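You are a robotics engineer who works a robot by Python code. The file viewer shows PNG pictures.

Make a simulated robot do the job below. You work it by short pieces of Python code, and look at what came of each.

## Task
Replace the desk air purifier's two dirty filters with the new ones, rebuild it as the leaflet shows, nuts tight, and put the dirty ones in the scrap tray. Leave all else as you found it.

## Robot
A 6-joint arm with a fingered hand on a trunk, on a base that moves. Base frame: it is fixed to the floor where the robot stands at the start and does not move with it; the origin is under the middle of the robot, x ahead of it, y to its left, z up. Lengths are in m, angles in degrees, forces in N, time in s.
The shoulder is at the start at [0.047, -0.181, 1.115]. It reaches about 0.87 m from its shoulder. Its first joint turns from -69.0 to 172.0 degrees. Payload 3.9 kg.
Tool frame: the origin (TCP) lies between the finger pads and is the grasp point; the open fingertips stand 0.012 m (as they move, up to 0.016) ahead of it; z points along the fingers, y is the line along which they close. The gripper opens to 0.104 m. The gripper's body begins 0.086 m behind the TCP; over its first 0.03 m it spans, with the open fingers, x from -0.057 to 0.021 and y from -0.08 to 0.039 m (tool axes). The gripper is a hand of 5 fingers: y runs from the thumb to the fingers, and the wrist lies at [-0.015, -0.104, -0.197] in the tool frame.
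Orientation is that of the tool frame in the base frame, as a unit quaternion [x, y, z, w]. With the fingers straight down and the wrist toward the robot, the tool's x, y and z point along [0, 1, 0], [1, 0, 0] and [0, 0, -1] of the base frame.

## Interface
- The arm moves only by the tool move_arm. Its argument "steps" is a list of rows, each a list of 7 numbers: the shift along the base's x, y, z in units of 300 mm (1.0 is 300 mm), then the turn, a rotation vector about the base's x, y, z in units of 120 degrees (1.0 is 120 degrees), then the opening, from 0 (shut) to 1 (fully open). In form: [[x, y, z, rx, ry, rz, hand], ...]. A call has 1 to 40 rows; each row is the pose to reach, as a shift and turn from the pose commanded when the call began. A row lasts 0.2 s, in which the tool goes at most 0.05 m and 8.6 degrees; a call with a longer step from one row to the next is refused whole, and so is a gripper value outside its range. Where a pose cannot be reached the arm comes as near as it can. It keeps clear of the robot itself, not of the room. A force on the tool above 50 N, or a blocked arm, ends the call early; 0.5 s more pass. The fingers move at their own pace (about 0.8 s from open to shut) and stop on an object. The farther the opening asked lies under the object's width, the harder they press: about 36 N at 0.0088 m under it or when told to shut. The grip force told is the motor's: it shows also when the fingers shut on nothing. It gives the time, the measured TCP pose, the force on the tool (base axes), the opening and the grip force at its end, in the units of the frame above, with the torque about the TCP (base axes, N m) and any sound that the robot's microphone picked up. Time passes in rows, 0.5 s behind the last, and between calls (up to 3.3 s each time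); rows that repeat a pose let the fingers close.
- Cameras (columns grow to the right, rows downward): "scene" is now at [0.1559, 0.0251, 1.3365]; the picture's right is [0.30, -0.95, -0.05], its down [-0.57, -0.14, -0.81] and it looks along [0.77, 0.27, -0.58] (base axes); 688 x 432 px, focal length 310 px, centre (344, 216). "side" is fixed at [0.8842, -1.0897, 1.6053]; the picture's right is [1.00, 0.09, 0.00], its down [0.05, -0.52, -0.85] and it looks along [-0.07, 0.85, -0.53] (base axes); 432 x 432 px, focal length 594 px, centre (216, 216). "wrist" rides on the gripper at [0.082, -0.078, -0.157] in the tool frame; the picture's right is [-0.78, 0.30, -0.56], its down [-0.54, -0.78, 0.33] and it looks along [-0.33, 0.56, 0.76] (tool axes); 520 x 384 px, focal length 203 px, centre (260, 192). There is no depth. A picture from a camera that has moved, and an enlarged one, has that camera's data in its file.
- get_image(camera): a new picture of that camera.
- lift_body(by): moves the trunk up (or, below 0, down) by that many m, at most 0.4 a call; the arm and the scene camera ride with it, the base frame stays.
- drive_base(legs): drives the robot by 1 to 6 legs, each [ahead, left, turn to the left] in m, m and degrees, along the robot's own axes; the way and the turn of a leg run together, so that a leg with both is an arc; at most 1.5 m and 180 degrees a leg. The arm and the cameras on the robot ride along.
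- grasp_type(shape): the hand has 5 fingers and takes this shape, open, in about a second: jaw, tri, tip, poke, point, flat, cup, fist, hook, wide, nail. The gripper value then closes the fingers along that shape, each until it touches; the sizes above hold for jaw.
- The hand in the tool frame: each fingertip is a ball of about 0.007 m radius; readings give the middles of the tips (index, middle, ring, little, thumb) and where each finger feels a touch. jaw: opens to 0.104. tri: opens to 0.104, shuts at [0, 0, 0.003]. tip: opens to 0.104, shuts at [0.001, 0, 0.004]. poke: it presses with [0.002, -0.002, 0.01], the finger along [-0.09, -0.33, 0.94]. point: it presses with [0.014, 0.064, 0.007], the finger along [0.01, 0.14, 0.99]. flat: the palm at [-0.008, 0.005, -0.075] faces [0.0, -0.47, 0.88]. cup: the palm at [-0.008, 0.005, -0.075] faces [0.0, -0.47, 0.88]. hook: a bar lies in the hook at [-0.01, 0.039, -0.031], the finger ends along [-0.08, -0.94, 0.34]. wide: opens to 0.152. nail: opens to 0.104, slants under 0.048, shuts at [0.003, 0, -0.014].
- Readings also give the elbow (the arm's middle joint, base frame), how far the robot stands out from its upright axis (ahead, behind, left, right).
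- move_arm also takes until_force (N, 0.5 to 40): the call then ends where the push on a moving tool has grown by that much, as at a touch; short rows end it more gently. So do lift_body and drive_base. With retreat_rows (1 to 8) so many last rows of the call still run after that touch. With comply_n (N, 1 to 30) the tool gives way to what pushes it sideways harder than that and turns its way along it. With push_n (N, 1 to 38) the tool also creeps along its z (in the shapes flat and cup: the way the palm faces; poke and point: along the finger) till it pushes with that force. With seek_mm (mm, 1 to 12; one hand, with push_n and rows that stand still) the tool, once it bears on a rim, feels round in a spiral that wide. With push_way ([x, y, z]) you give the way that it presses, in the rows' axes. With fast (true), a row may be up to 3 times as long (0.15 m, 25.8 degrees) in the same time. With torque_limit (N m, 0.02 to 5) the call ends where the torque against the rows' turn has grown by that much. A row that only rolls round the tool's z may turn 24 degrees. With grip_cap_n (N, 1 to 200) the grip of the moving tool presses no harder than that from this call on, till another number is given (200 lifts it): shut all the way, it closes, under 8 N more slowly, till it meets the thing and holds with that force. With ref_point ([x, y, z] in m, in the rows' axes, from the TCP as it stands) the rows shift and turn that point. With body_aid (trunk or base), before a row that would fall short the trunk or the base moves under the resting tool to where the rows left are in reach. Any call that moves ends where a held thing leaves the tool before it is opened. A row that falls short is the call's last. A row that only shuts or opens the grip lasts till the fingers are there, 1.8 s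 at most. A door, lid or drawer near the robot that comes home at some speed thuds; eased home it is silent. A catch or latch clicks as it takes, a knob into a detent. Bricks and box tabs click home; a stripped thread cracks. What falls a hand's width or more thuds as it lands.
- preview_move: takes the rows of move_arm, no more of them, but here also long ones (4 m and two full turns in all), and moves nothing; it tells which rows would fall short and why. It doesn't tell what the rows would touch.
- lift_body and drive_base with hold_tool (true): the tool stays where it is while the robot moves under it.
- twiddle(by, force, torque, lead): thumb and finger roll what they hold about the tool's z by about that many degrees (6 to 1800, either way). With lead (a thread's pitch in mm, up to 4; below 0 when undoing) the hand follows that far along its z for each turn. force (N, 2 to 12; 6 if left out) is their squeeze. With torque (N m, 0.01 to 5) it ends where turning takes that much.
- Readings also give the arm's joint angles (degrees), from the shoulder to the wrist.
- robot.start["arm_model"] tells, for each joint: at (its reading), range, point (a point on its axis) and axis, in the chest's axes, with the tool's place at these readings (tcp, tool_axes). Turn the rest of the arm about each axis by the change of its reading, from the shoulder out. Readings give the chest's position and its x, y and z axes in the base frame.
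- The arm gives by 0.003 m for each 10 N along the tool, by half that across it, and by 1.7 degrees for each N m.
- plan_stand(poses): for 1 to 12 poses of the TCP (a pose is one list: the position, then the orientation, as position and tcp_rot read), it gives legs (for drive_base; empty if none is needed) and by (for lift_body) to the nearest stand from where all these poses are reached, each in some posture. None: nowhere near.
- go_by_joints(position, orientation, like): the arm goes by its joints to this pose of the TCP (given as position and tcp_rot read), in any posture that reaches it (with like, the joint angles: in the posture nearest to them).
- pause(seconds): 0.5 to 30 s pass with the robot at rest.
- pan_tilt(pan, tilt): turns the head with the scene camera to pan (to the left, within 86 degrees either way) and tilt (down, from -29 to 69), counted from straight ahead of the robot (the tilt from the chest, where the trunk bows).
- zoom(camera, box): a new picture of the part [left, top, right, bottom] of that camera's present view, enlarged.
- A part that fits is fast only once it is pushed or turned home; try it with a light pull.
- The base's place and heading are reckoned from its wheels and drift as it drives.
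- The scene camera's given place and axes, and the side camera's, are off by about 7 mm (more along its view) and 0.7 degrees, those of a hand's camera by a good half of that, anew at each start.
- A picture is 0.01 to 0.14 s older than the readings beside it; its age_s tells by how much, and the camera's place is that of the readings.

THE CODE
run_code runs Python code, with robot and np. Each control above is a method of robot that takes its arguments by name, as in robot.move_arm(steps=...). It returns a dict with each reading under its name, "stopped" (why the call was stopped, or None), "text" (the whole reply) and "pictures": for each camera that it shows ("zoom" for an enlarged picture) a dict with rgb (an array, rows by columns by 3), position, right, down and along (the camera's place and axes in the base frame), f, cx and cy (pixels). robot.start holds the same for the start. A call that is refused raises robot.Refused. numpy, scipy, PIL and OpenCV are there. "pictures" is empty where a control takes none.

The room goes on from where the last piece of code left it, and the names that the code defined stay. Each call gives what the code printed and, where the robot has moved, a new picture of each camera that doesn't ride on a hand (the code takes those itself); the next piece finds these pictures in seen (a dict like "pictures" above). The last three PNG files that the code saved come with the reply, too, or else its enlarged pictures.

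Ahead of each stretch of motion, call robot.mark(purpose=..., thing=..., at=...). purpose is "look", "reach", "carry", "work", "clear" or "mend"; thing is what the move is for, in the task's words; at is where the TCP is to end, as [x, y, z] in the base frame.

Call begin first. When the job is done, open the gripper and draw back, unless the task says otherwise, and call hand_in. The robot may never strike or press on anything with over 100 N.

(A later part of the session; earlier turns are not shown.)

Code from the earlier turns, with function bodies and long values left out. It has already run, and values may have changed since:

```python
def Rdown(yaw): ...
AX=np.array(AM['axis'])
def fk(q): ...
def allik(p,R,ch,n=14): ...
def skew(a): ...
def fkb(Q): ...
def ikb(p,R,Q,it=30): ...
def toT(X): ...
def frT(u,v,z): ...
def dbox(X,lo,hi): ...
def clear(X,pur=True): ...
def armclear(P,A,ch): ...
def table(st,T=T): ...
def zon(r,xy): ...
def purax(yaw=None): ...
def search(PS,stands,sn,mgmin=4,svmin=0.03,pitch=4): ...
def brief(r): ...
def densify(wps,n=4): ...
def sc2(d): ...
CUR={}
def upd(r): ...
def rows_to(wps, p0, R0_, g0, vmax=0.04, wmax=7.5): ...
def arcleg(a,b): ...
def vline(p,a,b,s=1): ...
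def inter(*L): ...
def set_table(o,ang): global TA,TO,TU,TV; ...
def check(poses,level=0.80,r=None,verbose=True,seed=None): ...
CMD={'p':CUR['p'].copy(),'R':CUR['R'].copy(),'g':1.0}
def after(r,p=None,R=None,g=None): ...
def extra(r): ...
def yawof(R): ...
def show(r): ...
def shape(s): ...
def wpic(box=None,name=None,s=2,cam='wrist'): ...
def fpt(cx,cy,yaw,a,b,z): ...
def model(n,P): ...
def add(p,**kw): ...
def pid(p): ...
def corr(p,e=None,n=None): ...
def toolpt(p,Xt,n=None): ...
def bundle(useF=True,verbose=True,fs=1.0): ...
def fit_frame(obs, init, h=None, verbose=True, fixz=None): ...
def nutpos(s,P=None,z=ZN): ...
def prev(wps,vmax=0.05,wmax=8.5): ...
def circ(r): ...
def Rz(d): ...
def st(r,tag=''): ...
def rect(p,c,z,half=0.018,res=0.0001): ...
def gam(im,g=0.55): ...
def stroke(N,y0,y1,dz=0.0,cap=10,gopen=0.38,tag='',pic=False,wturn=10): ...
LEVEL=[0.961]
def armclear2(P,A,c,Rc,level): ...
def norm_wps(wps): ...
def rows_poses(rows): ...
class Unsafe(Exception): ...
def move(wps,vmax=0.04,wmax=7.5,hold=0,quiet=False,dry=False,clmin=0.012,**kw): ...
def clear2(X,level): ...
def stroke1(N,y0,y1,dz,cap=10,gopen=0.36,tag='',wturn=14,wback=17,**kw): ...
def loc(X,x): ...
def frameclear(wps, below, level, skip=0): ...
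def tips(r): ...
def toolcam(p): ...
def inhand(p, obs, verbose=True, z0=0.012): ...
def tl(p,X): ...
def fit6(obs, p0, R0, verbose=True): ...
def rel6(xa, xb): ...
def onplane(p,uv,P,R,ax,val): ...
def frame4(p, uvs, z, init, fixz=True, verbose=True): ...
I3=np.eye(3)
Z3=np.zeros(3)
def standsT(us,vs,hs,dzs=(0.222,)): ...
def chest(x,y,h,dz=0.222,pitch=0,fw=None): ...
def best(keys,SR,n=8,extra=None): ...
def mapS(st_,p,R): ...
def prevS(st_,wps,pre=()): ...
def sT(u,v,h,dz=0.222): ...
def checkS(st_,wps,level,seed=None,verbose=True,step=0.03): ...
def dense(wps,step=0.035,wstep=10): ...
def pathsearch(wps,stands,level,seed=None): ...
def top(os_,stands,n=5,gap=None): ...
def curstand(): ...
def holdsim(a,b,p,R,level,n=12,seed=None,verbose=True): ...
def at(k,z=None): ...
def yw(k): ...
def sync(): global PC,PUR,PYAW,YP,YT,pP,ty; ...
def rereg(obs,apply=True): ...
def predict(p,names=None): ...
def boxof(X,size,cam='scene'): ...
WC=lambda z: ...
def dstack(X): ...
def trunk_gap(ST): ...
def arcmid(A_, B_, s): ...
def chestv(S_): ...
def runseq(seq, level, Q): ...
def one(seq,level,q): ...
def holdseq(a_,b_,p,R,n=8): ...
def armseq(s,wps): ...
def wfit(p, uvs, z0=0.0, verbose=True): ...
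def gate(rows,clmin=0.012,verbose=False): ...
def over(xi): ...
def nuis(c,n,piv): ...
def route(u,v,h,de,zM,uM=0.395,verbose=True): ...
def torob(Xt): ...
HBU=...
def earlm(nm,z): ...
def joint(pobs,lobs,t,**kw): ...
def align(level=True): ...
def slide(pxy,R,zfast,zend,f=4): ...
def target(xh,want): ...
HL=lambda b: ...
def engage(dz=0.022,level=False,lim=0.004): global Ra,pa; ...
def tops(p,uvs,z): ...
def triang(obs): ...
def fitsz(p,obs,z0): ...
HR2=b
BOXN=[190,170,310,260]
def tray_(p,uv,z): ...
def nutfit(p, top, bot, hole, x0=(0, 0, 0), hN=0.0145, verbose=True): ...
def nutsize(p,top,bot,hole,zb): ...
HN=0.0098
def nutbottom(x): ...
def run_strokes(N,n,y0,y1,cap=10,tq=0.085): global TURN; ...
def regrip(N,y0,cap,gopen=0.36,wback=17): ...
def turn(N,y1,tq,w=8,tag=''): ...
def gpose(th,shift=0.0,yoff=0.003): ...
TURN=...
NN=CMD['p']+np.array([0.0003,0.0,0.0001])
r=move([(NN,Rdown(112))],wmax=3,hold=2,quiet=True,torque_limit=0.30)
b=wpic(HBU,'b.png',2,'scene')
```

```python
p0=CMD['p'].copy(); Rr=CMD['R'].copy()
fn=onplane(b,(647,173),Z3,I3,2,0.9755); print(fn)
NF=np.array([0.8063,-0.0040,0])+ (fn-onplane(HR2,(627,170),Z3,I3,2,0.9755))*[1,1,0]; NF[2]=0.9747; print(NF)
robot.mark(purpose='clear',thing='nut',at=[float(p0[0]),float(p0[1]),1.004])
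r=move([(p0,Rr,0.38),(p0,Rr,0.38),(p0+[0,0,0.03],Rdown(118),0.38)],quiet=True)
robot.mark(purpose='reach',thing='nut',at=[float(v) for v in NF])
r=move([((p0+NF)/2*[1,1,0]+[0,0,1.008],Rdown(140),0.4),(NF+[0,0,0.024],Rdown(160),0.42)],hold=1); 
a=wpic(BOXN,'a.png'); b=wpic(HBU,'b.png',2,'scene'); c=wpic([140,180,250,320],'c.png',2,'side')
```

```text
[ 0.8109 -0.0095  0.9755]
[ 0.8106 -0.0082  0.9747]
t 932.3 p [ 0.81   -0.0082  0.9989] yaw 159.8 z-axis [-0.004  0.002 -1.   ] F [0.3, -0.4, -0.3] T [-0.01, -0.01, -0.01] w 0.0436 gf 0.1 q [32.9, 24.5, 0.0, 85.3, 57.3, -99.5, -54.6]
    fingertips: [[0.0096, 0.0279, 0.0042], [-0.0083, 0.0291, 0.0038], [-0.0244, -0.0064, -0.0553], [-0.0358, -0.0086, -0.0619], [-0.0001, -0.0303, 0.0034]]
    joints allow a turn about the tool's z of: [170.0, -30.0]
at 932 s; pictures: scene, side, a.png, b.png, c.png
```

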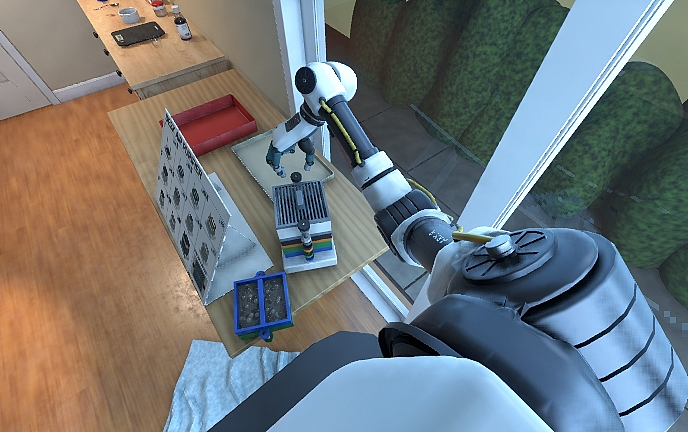

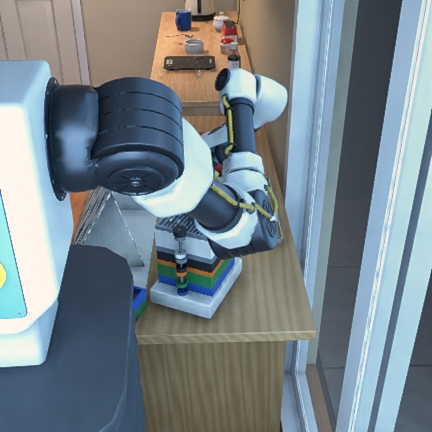

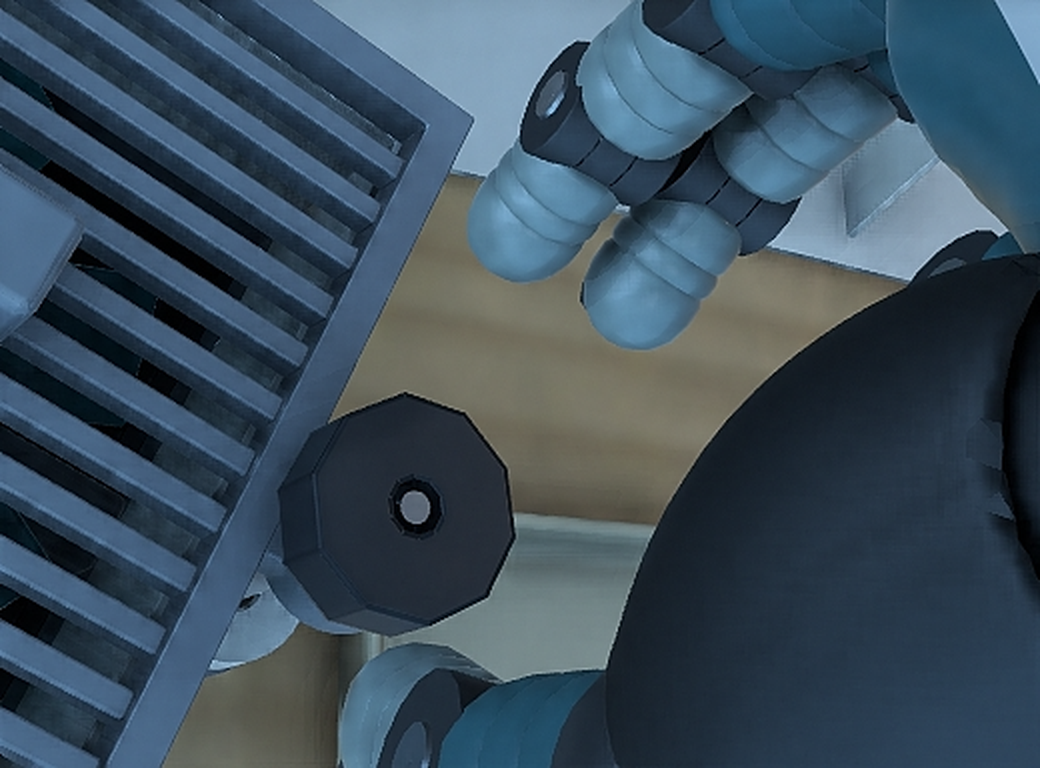

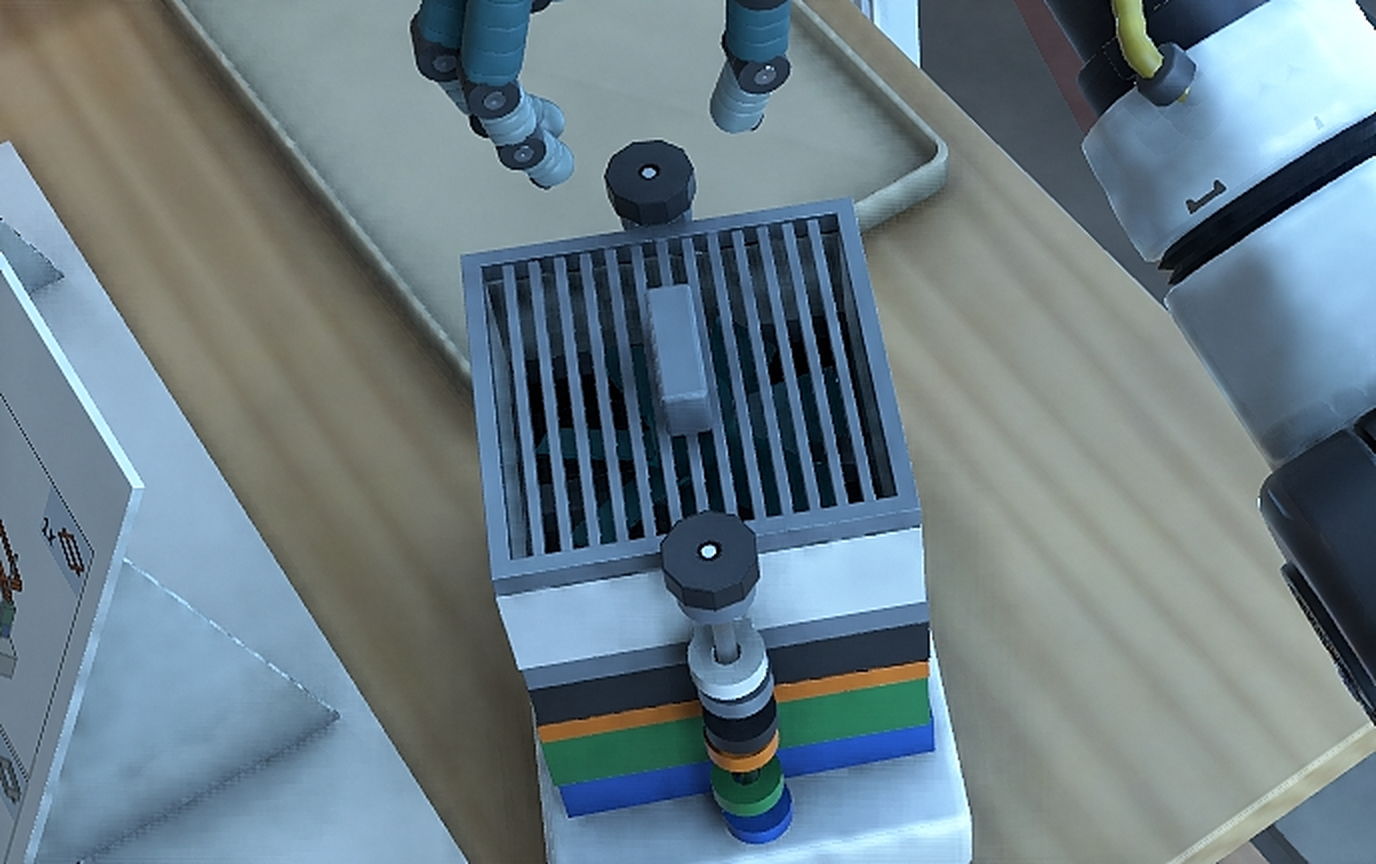

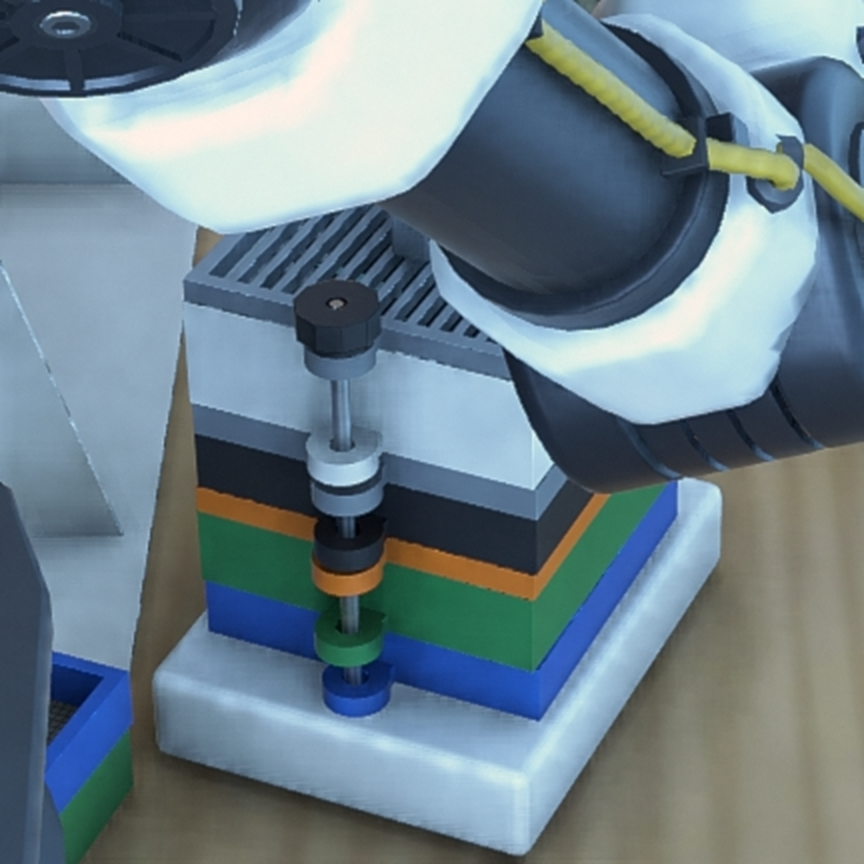

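```python
zt=CUR['p'][2]-0.9750
xf=nutfit(a,{0:(406,393),1:(467,413),2:(508,468),3:(515,537),4:(487,596),5:(429,624),6:(365,608),7:(321,550),8:(312,476),9:(345,418)},{8:(279,491),7:(286,563)},(415,507),x0=(0,0,zt),hN=HN)
x2=tray_(a,(415,507),zt); Xn=CUR['p']+CUR['R']@x2; print(x2,Xn,CMD['p']-CUR['p'])
sp=np.degrees(xf[5])%36; Y0=160+((0-sp+18)%36-18); print(sp,Y0)
```

```text
nut mm [-0.  -0.6 24.3] tilt [-1.8 -0.9] spin 23 h 0.0097 rms 0.8
[ 0.0004 -0.0009  0.0239] [ 0.8106 -0.0088  0.975 ] [ 0.0006  0.     -0.0002]
23.39442822316167 172.60557177683833
at 932 s; pictures: none, as the robot has not moved
```

```python
NF=np.r_[Xn[:2]+[0.0003,0.0003],0.9738]
r=move([(NF+[0,0,0.008],Rdown(Y0),0.38),(NF,Rdown(Y0),0.36)],vmax=0.012,hold=1,quiet=True); tips(r)
robot.mark(purpose='work',thing='nut',at=[float(v) for v in NF])
r=move([(NF,Rdown(Y0),0.0)],hold=3,grip_cap_n=24,quiet=True); st(r,'grip'); tips(r)
s0=wpic([235,210,265,240],'a.png',2)
r=move([(NF,Rdown(Y0-30))],wmax=2.5,hold=2,quiet=True,torque_limit=0.21); st(r,'tighten'); tips(r)
s1=wpic([235,210,265,240],'c.png',2); b=wpic(HBU,'b.png',2,'scene')
```

```text
tips [[0.0085, 0.0248, 0.0042], [-0.0079, 0.0261, 0.0042], [-0.0247, -0.0067, -0.056], [-0.0003, -0.0264, 0.003]] [] F [0.4, 0.1, 0.6] w 0.0348 gf 0.1 p [ 0.8109 -0.009   0.9754]
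grip t 935 p [ 0.8114 -0.0089  0.9749] yaw 173 c [-0.001   0.0009] R 0.0162 nut [ 0.8107 -0.0078] F [0.14, -0.27, 0.03] Tz -0.01 w 0.0156 gf 17.2  []
   tips [[0.0095, 0.0132, 0.0037], [-0.0091, 0.0149, 0.003], [-0.0253, -0.0069, -0.062], [0.0001, -0.0153, 0.0017]] ['touch: [[0.0081, 0.0114, 0.0041], [-0.0072, 0.0123, 0.0029], -, -, [-0.0005, -0.0122, 0.0022]]'] F [0.14, -0.27, 0.03] w 0.0156 gf 17.2 p [ 0.8114 -0.0089  0.9749]
tighten t 938 p [ 0.8099 -0.0101  0.9745] yaw 143 c [-0.0025  0.0017] R 0.0153 nut [ 0.81   -0.0071] F [0.87, -2.97, 0.27] Tz 0.09 w 0.0145 gf 23.9  []
   tips [[0.0086, 0.0123, 0.0035], [-0.0098, 0.0152, 0.0038], [-0.0258, -0.0052, -0.0671], [-0.002, -0.0136, 0.002]] ['touch: [[0.0068, 0.0105, 0.0037], [-0.0078, 0.0121, 0.0024], -, -, [-0.0003, -0.0122, 0.002]]'] F [0.87, -2.97, 0.27] w 0.0145 gf 23.9 p [ 0.8099 -0.0101  0.9745]
at 938 s; pictures: scene, side, a.png, c.png, b.png
```

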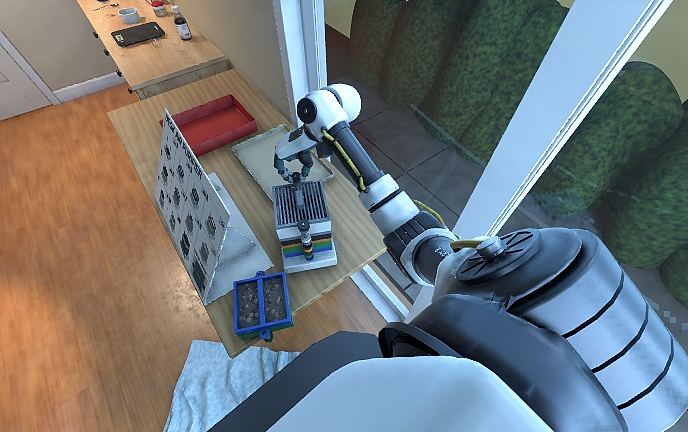

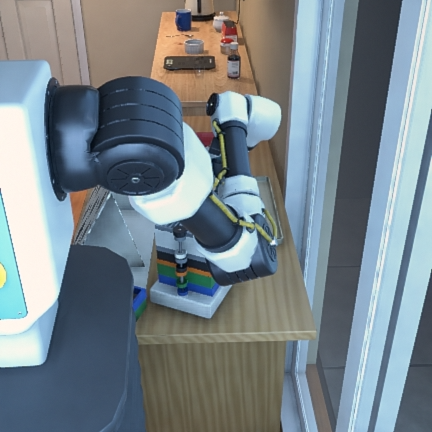

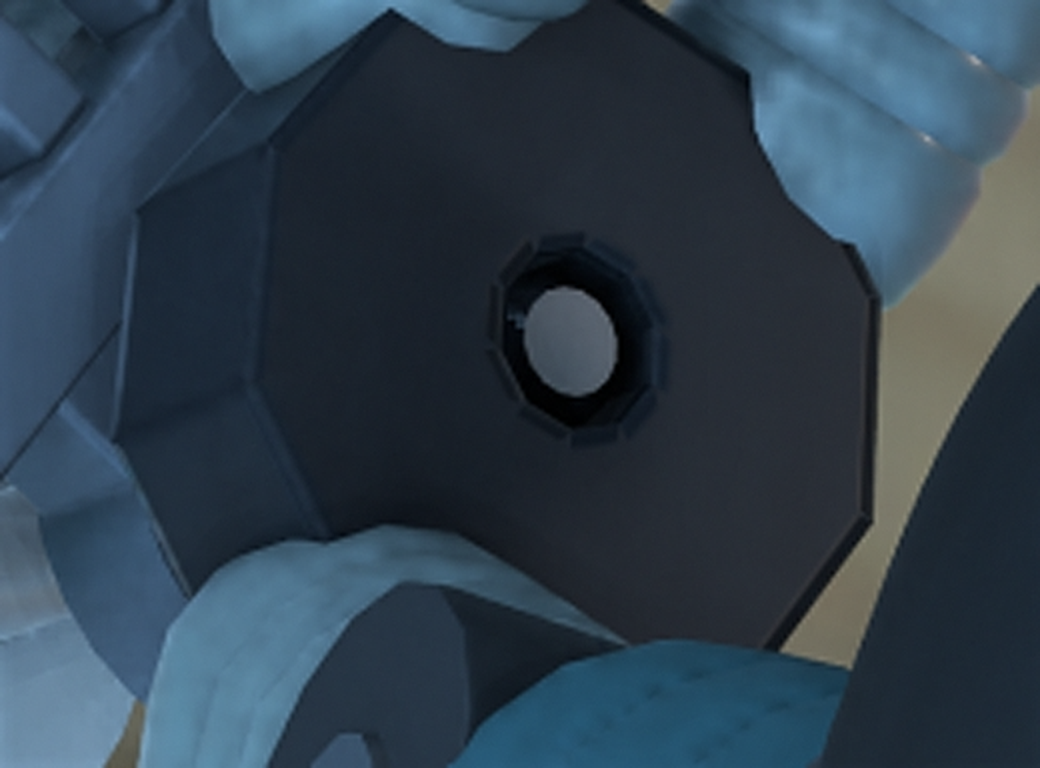

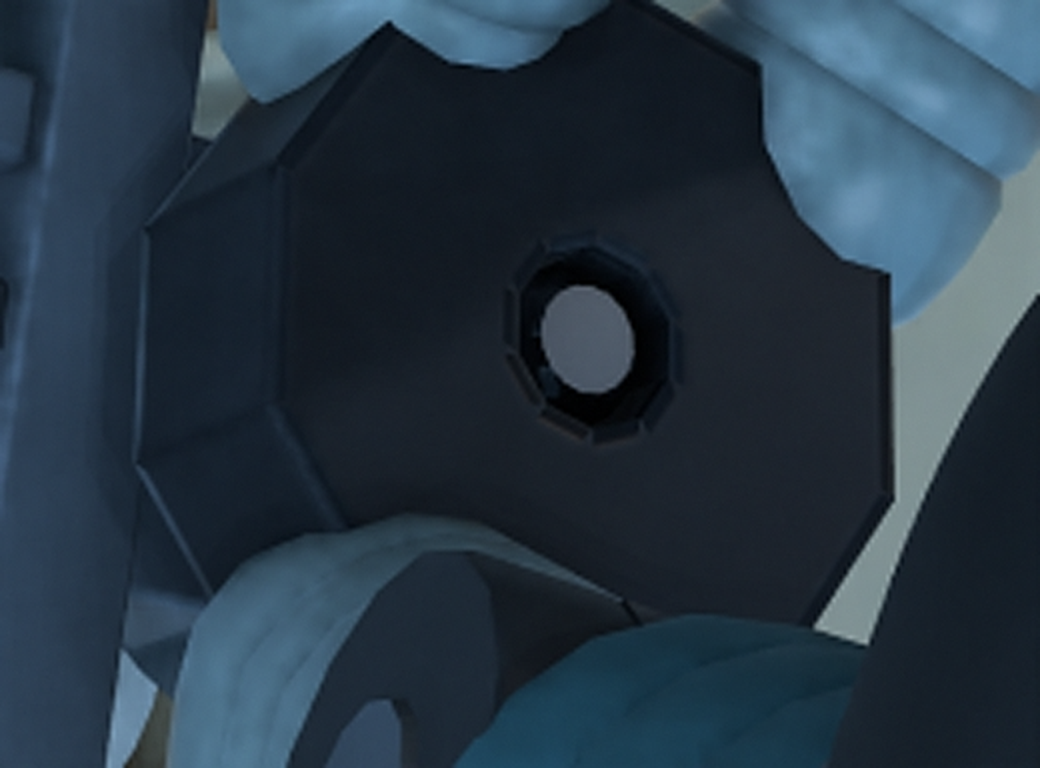

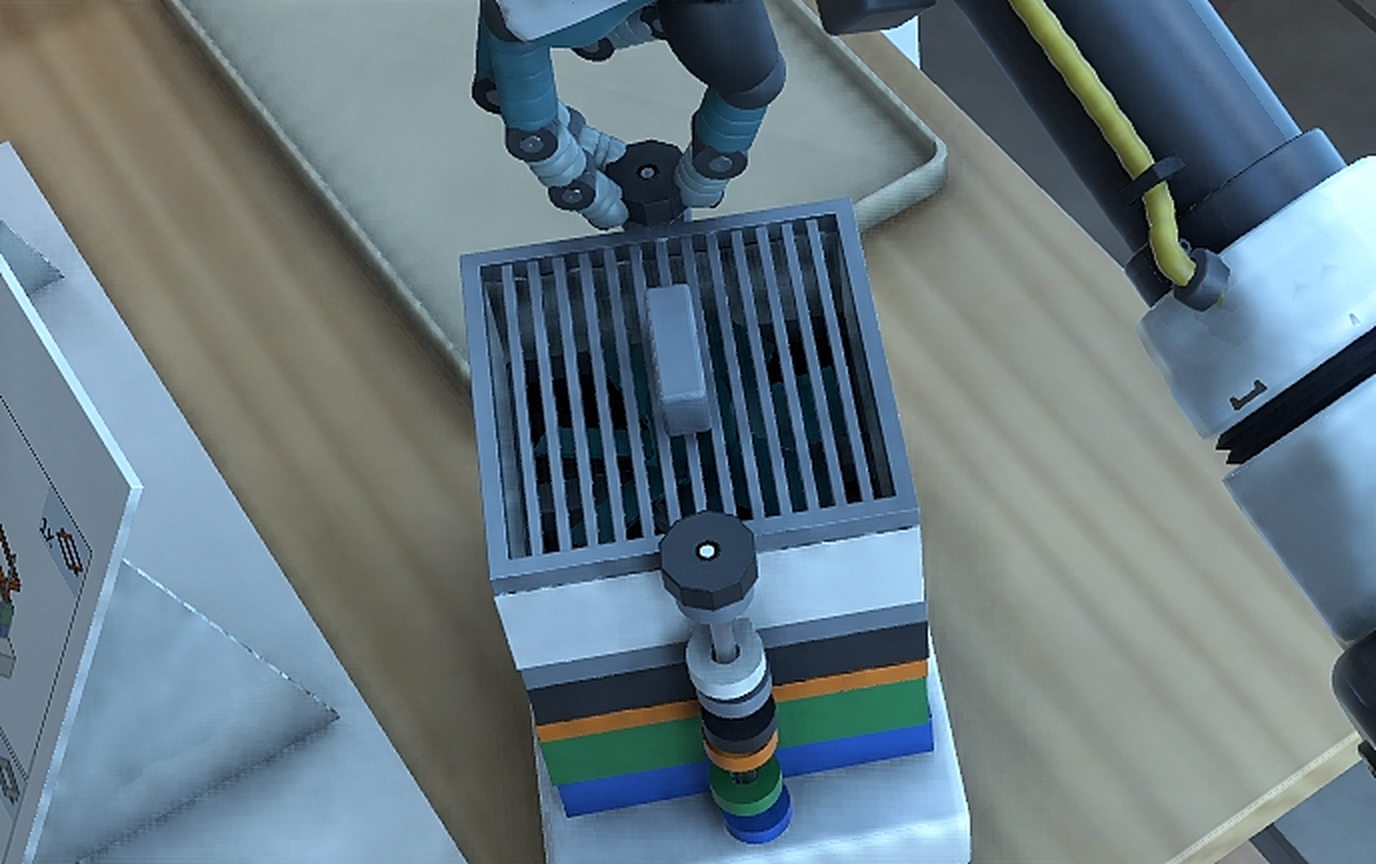

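```python
NF=CMD['p']+[0.0001,-0.0005,0]
r=move([(NF,Rdown(100))],wmax=3.5,hold=2,quiet=True,torque_limit=0.15); st(r,'tighten'); tips(r)
s2=wpic([235,210,265,240],'c.png',2); b=wpic(HBU,'b.png',2,'scene')
```

```text
tighten t 942 p [ 0.8089 -0.01    0.9735] yaw 100 c [-0.0025  0.0017] R 0.0153 nut [ 0.8111 -0.0079] F [-4.77, -1.58, -0.22] Tz 0.15 w 0.0151 gf 24.2  []
   tips [[0.0086, 0.0123, 0.0035], [-0.0098, 0.0152, 0.0038], [-0.0258, -0.0052, -0.0671], [-0.002, -0.0136, 0.002]] ['touch: [[0.007, 0.0122, 0.0038], [-0.0079, 0.0121, 0.0025], -, -, [-0.0013, -0.0115, 0.0018]]'] F [-4.77, -1.58, -0.22] w 0.0151 gf 24.2 p [ 0.8089 -0.01    0.9735]
at 942 s; pictures: scene, side, c.png, b.png
```

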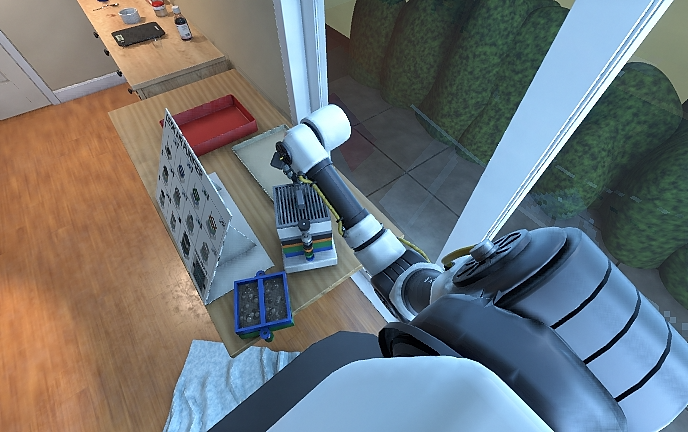

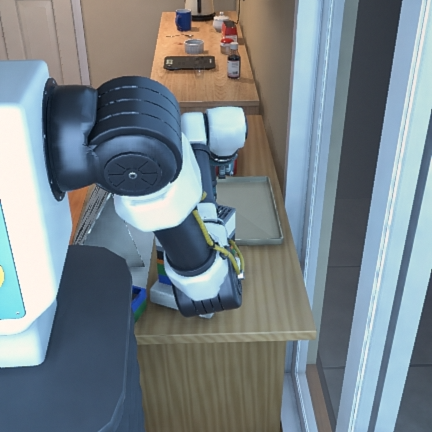

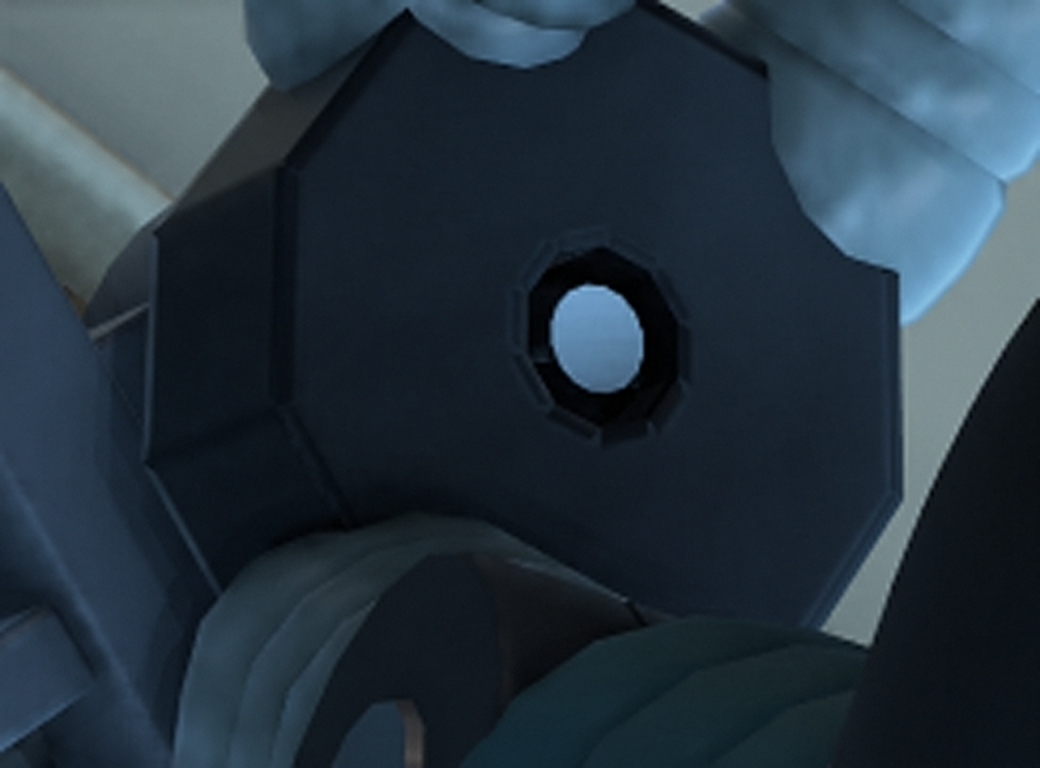

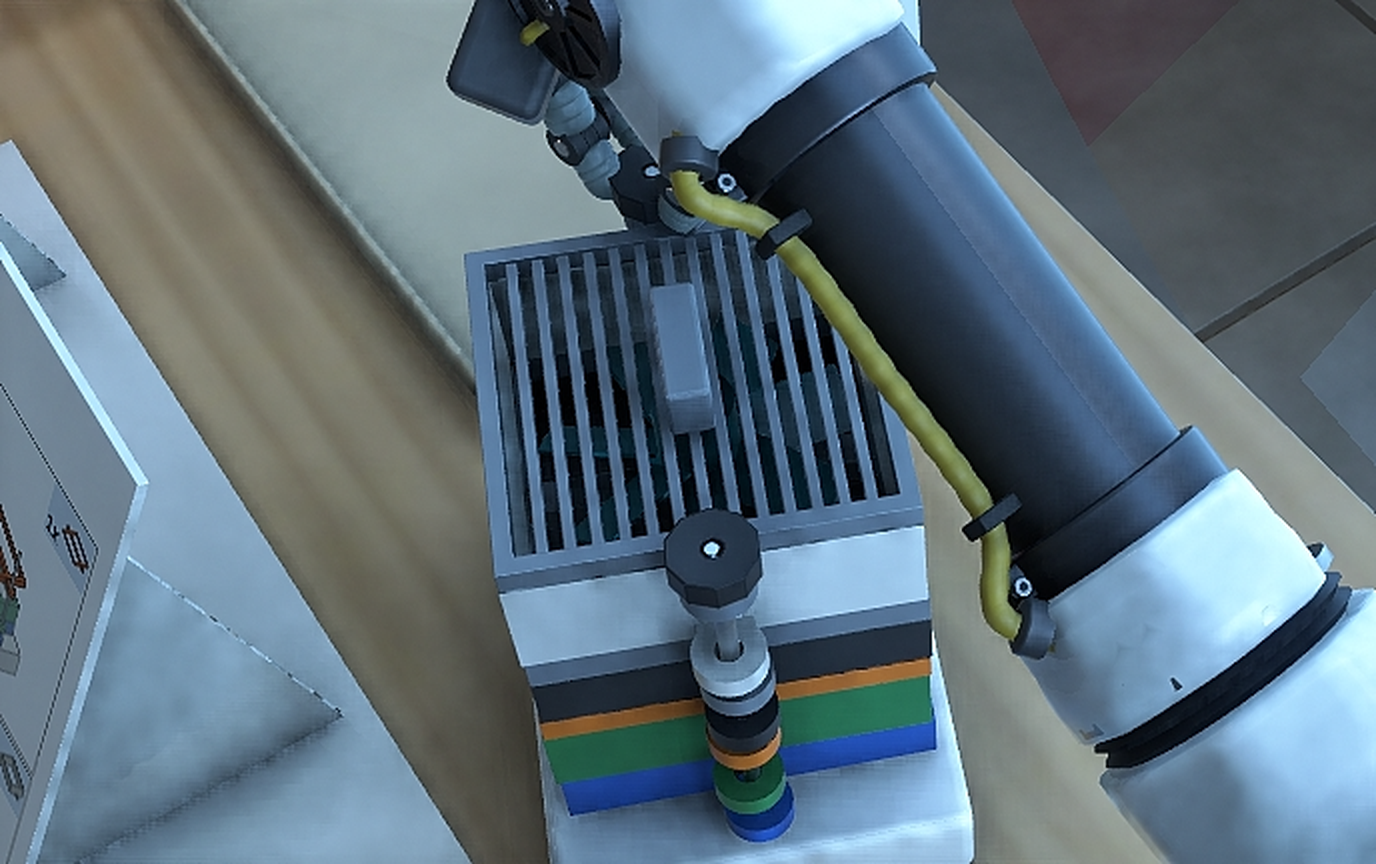

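```python
cN=np.array([-0.0022,0.0013,0]); AXN=CMD['p']+CMD['R']@cN+[-0.0012,-0.0004,0]
def about(AXN,c,y): return (AXN-Rdown(y)@c,Rdown(y))
r=move([about(AXN,cN,y) for y in (97,85,73,60)],wmax=3.0,hold=2,quiet=True,torque_limit=0.11); st(r,'tighten'); tips(r)
s3=wpic([235,210,265,240],'c.png',2); b=wpic(HBU,'b.png',2,'scene')
```

```text
Traceback (most recent call last):
  File "code138", line 16, in gate
    c0=check([(CMD['p'],CMD['R'])],LEVEL[0],verbose=False)
  File "code30", line 32, in check
    q,err,P,A,sv=ikb((Rc.T@(np.array(p)-c))[None],(Rc.T@Rt)[None],q,it=14)
                 ~~~^^^^^^^^^^^^^^^^^^^^^^^^^^^^^^^^^^^^^^^^^^^^^^^^^^^^^^
  File "code12", line 18, in ikb
    pp,RR,P,A=fkb(Q)
              ~~~^^^
  File "code12", line 9, in fkb
    P.append(R@PT[j]+t); A.append(R@AXN[j])
                                  ~^~~~~~~
ValueError: matmul: Input operand 1 does not have enough dimensions (has 0, gufunc core with signature (n?,k),(k,m?)->(n?,m?) requires 1)
at 942 s; pictures: none, as the robot has not moved
```

```python
NAX=AXN.copy()
print(np.array(AX))
AXN=np.array(AX,float); AXN=AXN/np.linalg.norm(AXN,axis=1,keepdims=True)
print(check([(CMD['p'],CMD['R'])],LEVEL[0]),CUR['r']['joint angles'])
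```

```text
[[-0.0005 -1.      0.0036]
 [-0.9947  0.0009  0.1031]
 [ 0.      0.      0.    ]
 [ 0.071   0.7307  0.679 ]
 [ 0.976   0.0894 -0.1984]
 [ 0.1154 -0.9856  0.1233]
 [ 0.7099 -0.005  -0.7042]]
code248:3: RuntimeWarning: invalid value encountered in divide
  AXN=np.array(AX,float); AXN=AXN/np.linalg.norm(AXN,axis=1,keepdims=True)
[0.336 0.212 0.974] [ 18.  15.   0. 101.  17. -82.  -1.] elT [ 0.32 -0.18  1.05] err 0.000 cl 0.123 mg 33 sv 0.111
(np.float64(2.0608603165115294e-16), np.float64(0.12257434021564464), np.float64(33.37218861926375), np.float64(0.11053287388253344)) [18.2, 14.1, 0.0, 101.5, 16.1, -82.3, -0.9]
at 942 s; pictures: none, as the robot has not moved
```

```python
AXN=np.nan_to_num(AXN); print(check([(CMD['p'],CMD['R'])],LEVEL[0]))
r=move([about(NAX,cN,y) for y in (97,85,73,60)],wmax=3.0,hold=2,quiet=True,torque_limit=0.11); st(r,'tighten'); tips(r)
s3=wpic([235,210,265,240],'c.png',2); b=wpic(HBU,'b.png',2,'scene')
```

```text
[0.336 0.212 0.974] [ 18.  15.   0. 101.  17. -82.  -1.] elT [ 0.32 -0.18  1.05] err 0.000 cl 0.123 mg 33 sv 0.111
(np.float64(2.0608603165115294e-16), np.float64(0.12257434021564464), np.float64(33.37218861926375), np.float64(0.11053287388253344))
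tighten t 946 p [ 0.8089 -0.0088  0.9743] yaw 60 c [-0.0025  0.0017] R 0.0153 nut [ 0.8119 -0.0085] F [-3.31, 1.09, -0.14] Tz 0.22 w 0.015 gf 23.8  []
   tips [[0.0086, 0.0123, 0.0035], [-0.0098, 0.0152, 0.0038], [-0.0258, -0.0052, -0.0671], [-0.002, -0.0136, 0.0013]] ['touch: [[0.0066, 0.0125, 0.004], [-0.0081, 0.0125, 0.0025], -, -, [-0.0019, -0.0125, 0.0018]]'] F [-3.31, 1.09, -0.14] w 0.015 gf 23.8 p [ 0.8089 -0.0088  0.9743]
at 946 s; pictures: scene, side, c.png, b.png
```

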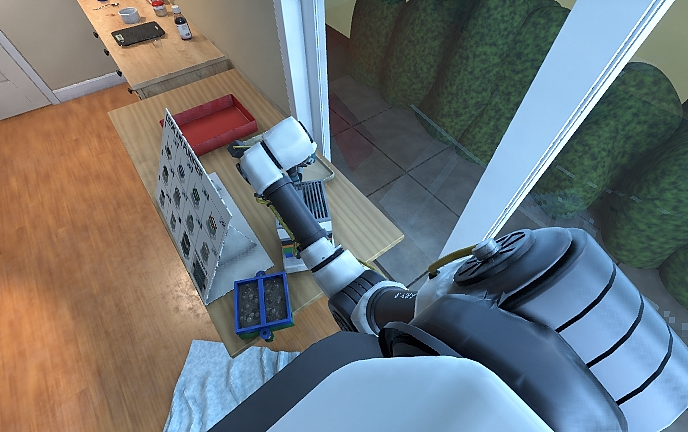

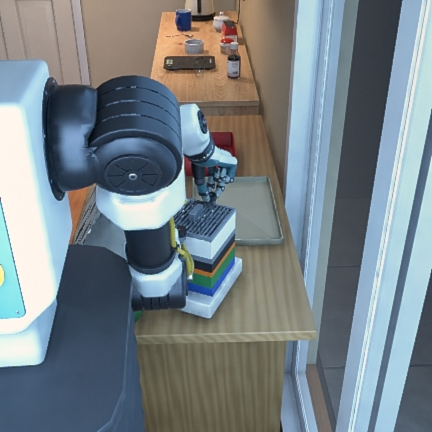

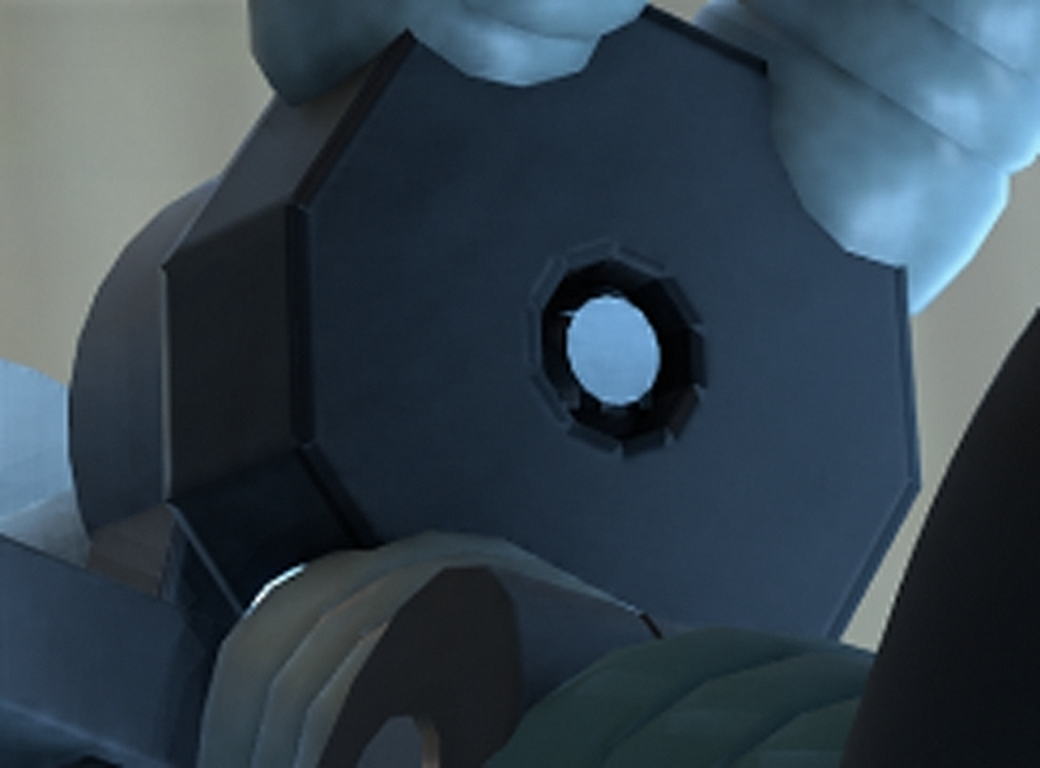

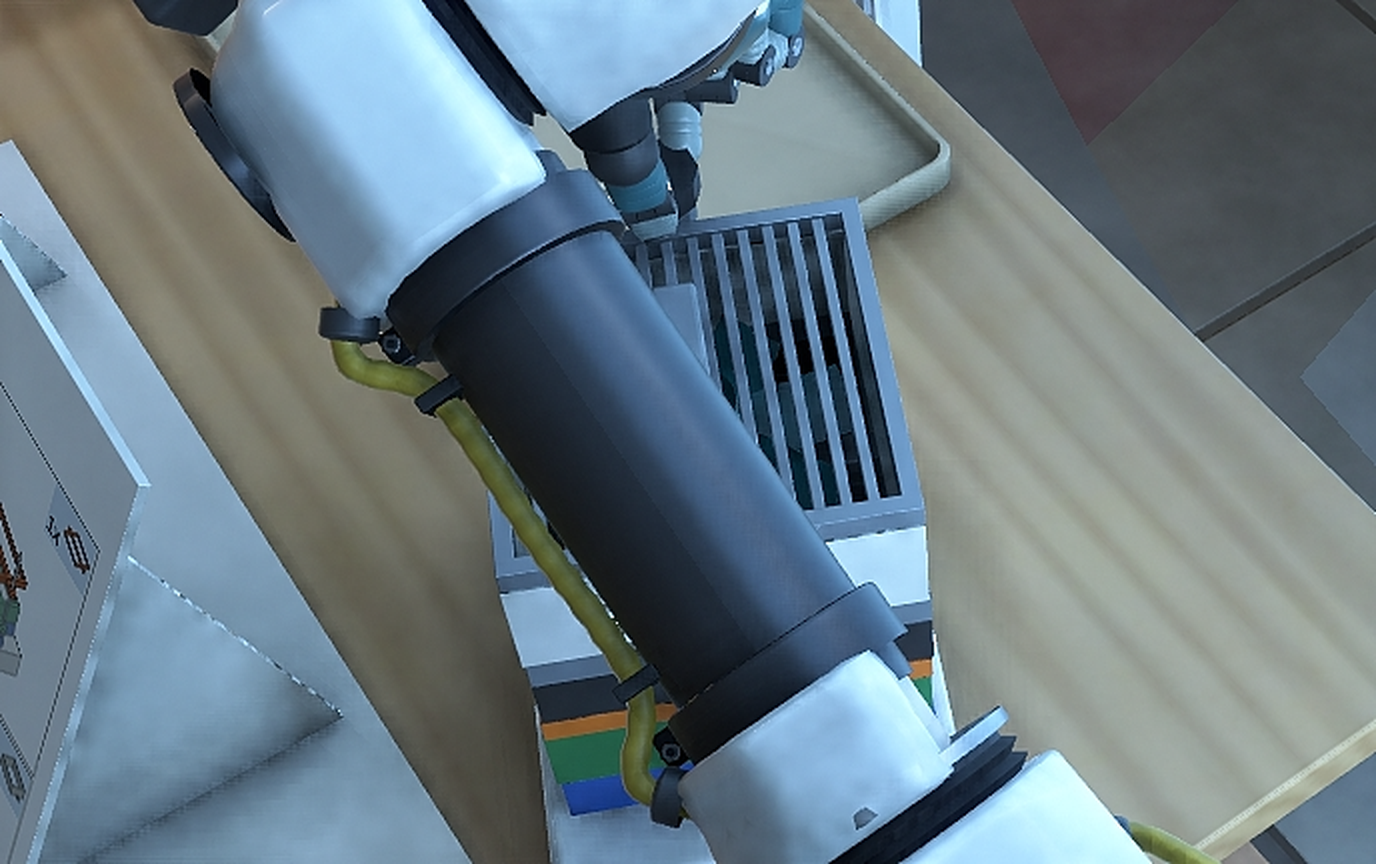

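```python
print(NAX,Xn)
NAX2=NAX+[-0.0006,0.0002,0]; cN=np.array([-0.0016,0.001,0])
P_,R_=about(NAX2,cN,140)
r=regrip(P_,140,29); r=robot.pause(seconds=0.5); upd(r); st(r,'grip')
s0=wpic([235,210,265,240],'a.png',2)
r=move([about(NAX2,cN,y) for y in (130,120,110,100)],wmax=2.5,hold=2,quiet=True,torque_limit=0.28); st(r,'tighten'); tips(r); print([l for l in extra(r) if 'sound' in l or 'crack' in l])
s1=wpic([235,210,265,240],'c.png',2); b=wpic(HBU,'b.png',2,'scene')
```

```text
[ 0.8118 -0.0078  0.9738] [ 0.8106 -0.0088  0.975 ]
grip t 950 p [ 0.8095 -0.0085  0.9754] yaw 140 c [-0.0019  0.0001] R 0.0176 nut [ 0.8106 -0.007 ] F [-2.26, -0.55, -0.15] Tz -0.05 w 0.016 gf 22.4  []
tighten t 955 p [ 0.8101 -0.0097  0.9737] yaw 100 c [-0.004   0.0009] R 0.0178 nut [ 0.8139 -0.0081] F [-2.2, -0.36, -0.3] Tz 0.26 w 0.0152 gf 28.7  []
   tips [[0.0074, 0.0145, 0.004], [-0.0117, 0.0169, 0.0026], [-0.0251, -0.0036, -0.0666], [-0.0009, -0.0166, 0.0022]] ['touch: [[0.0049, 0.0125, 0.0037], [-0.0073, 0.0128, 0.0032], -, -, [-0.0012, -0.0119, 0.003]]'] F [-2.2, -0.36, -0.3] w 0.0152 gf 28.7 p [ 0.8101 -0.0097  0.9737]
[]
at 955 s; pictures: scene, side, a.png, c.png, b.png
```

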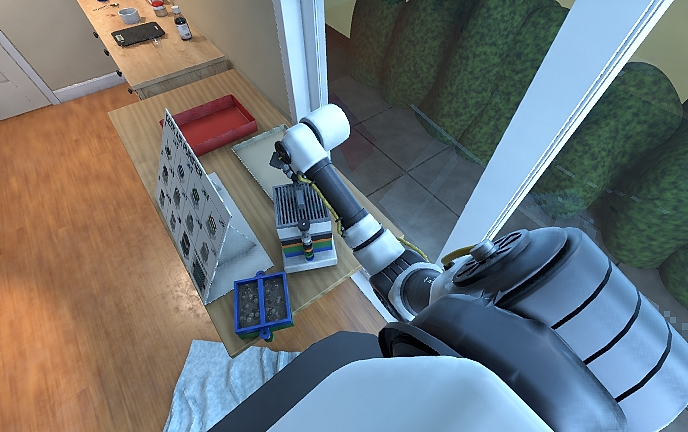

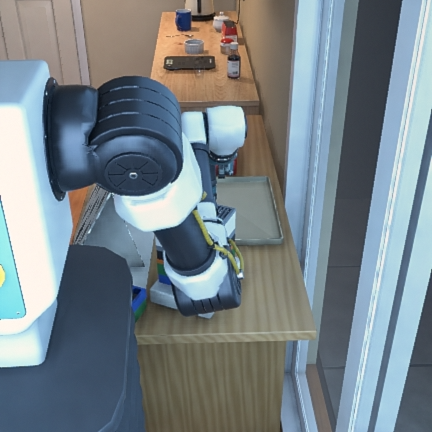

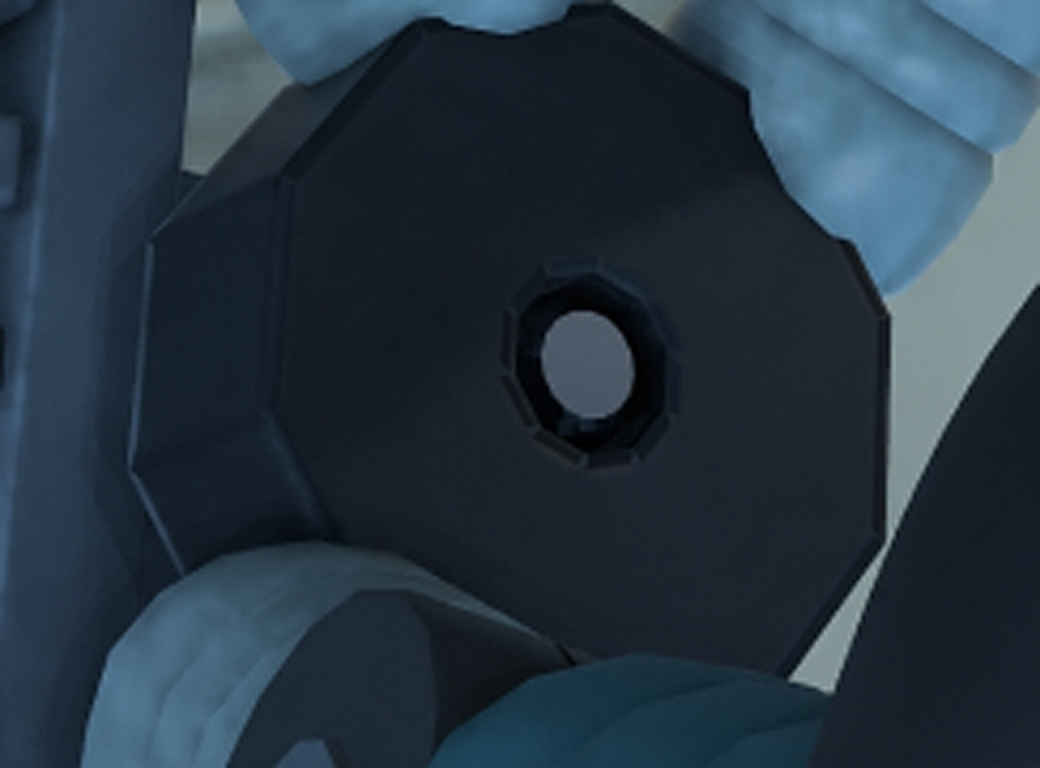

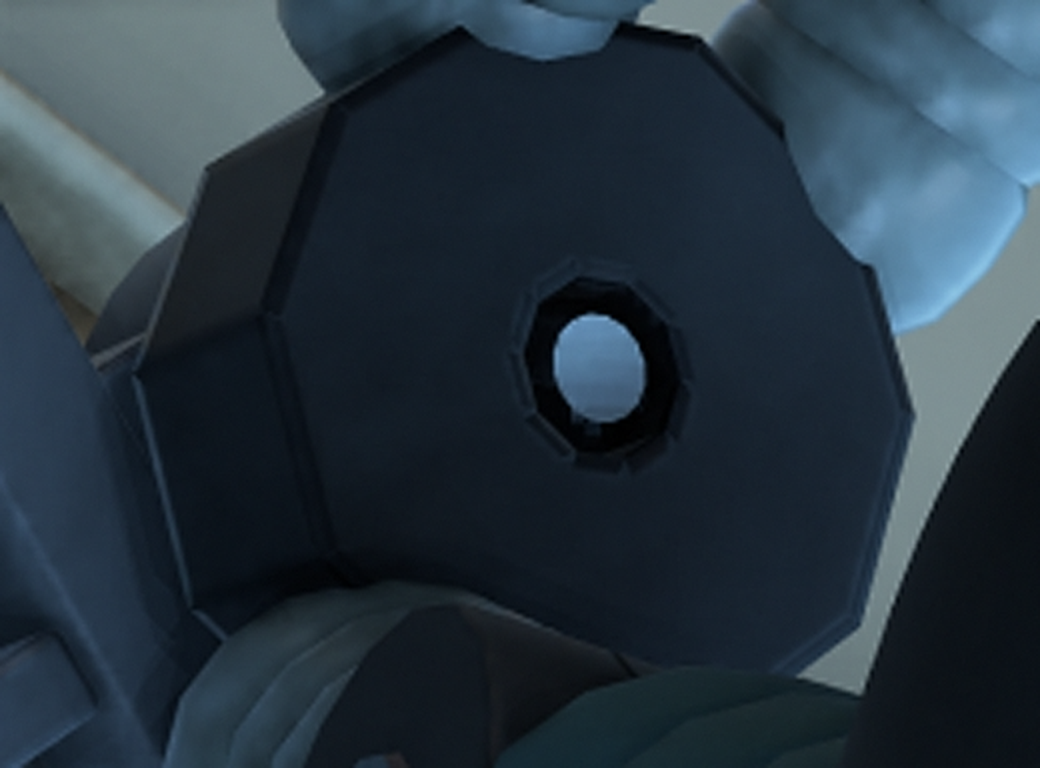

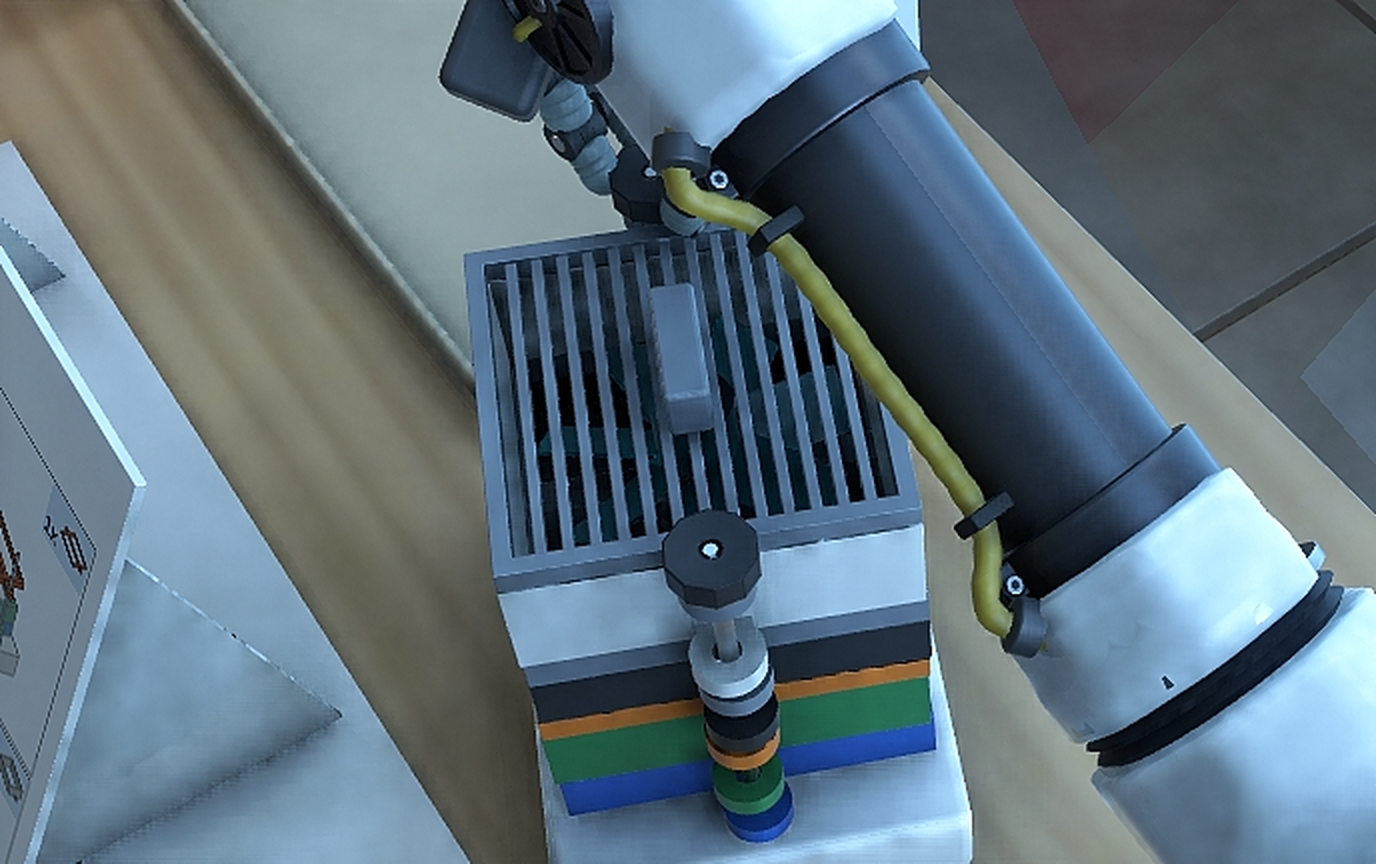

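```python
p0=CMD['p'].copy(); Rr=CMD['R'].copy()
NN=np.array([0.7560,-0.1432,0.9738])
robot.mark(purpose='clear',thing='nut',at=[float(p0[0]),float(p0[1]),1.004])
r=move([(p0,Rr,0.38),(p0,Rr,0.38),(p0+[0,0,0.03],Rdown(108),0.38)],quiet=True)
robot.mark(purpose='reach',thing='nut',at=[float(v) for v in NN])
r=move([((p0+NN)/2*[1,1,0]+[0,0,1.008],Rdown(140),0.4),(NN+[0,0,0.024],Rdown(165),0.42)],hold=1); 
a=wpic(BOXN,'a.png'); b=wpic(HBU,'b.png',2,'scene')
```

```text
t 959.5 p [ 0.7557 -0.1449  0.9985] yaw 165.0 z-axis [ 0.  0. -1.] F [0.1, 1.2, -0.5] T [0.05, 0.0, -0.02] w 0.0441 gf 0.0 q [9.3, 29.5, 0.0, 120.7, 64.7, -98.8, -40.2]
    fingertips: [[0.0087, 0.0291, 0.004], [-0.0088, 0.0292, 0.004], [-0.0252, -0.0079, -0.0558], [-0.0374, -0.0088, -0.0621], [-0.0003, -0.0287, 0.0033]]
    joints allow a turn about the tool's z of: [60.0, -20.0]
at 959 s; pictures: scene, side, a.png, b.png
```

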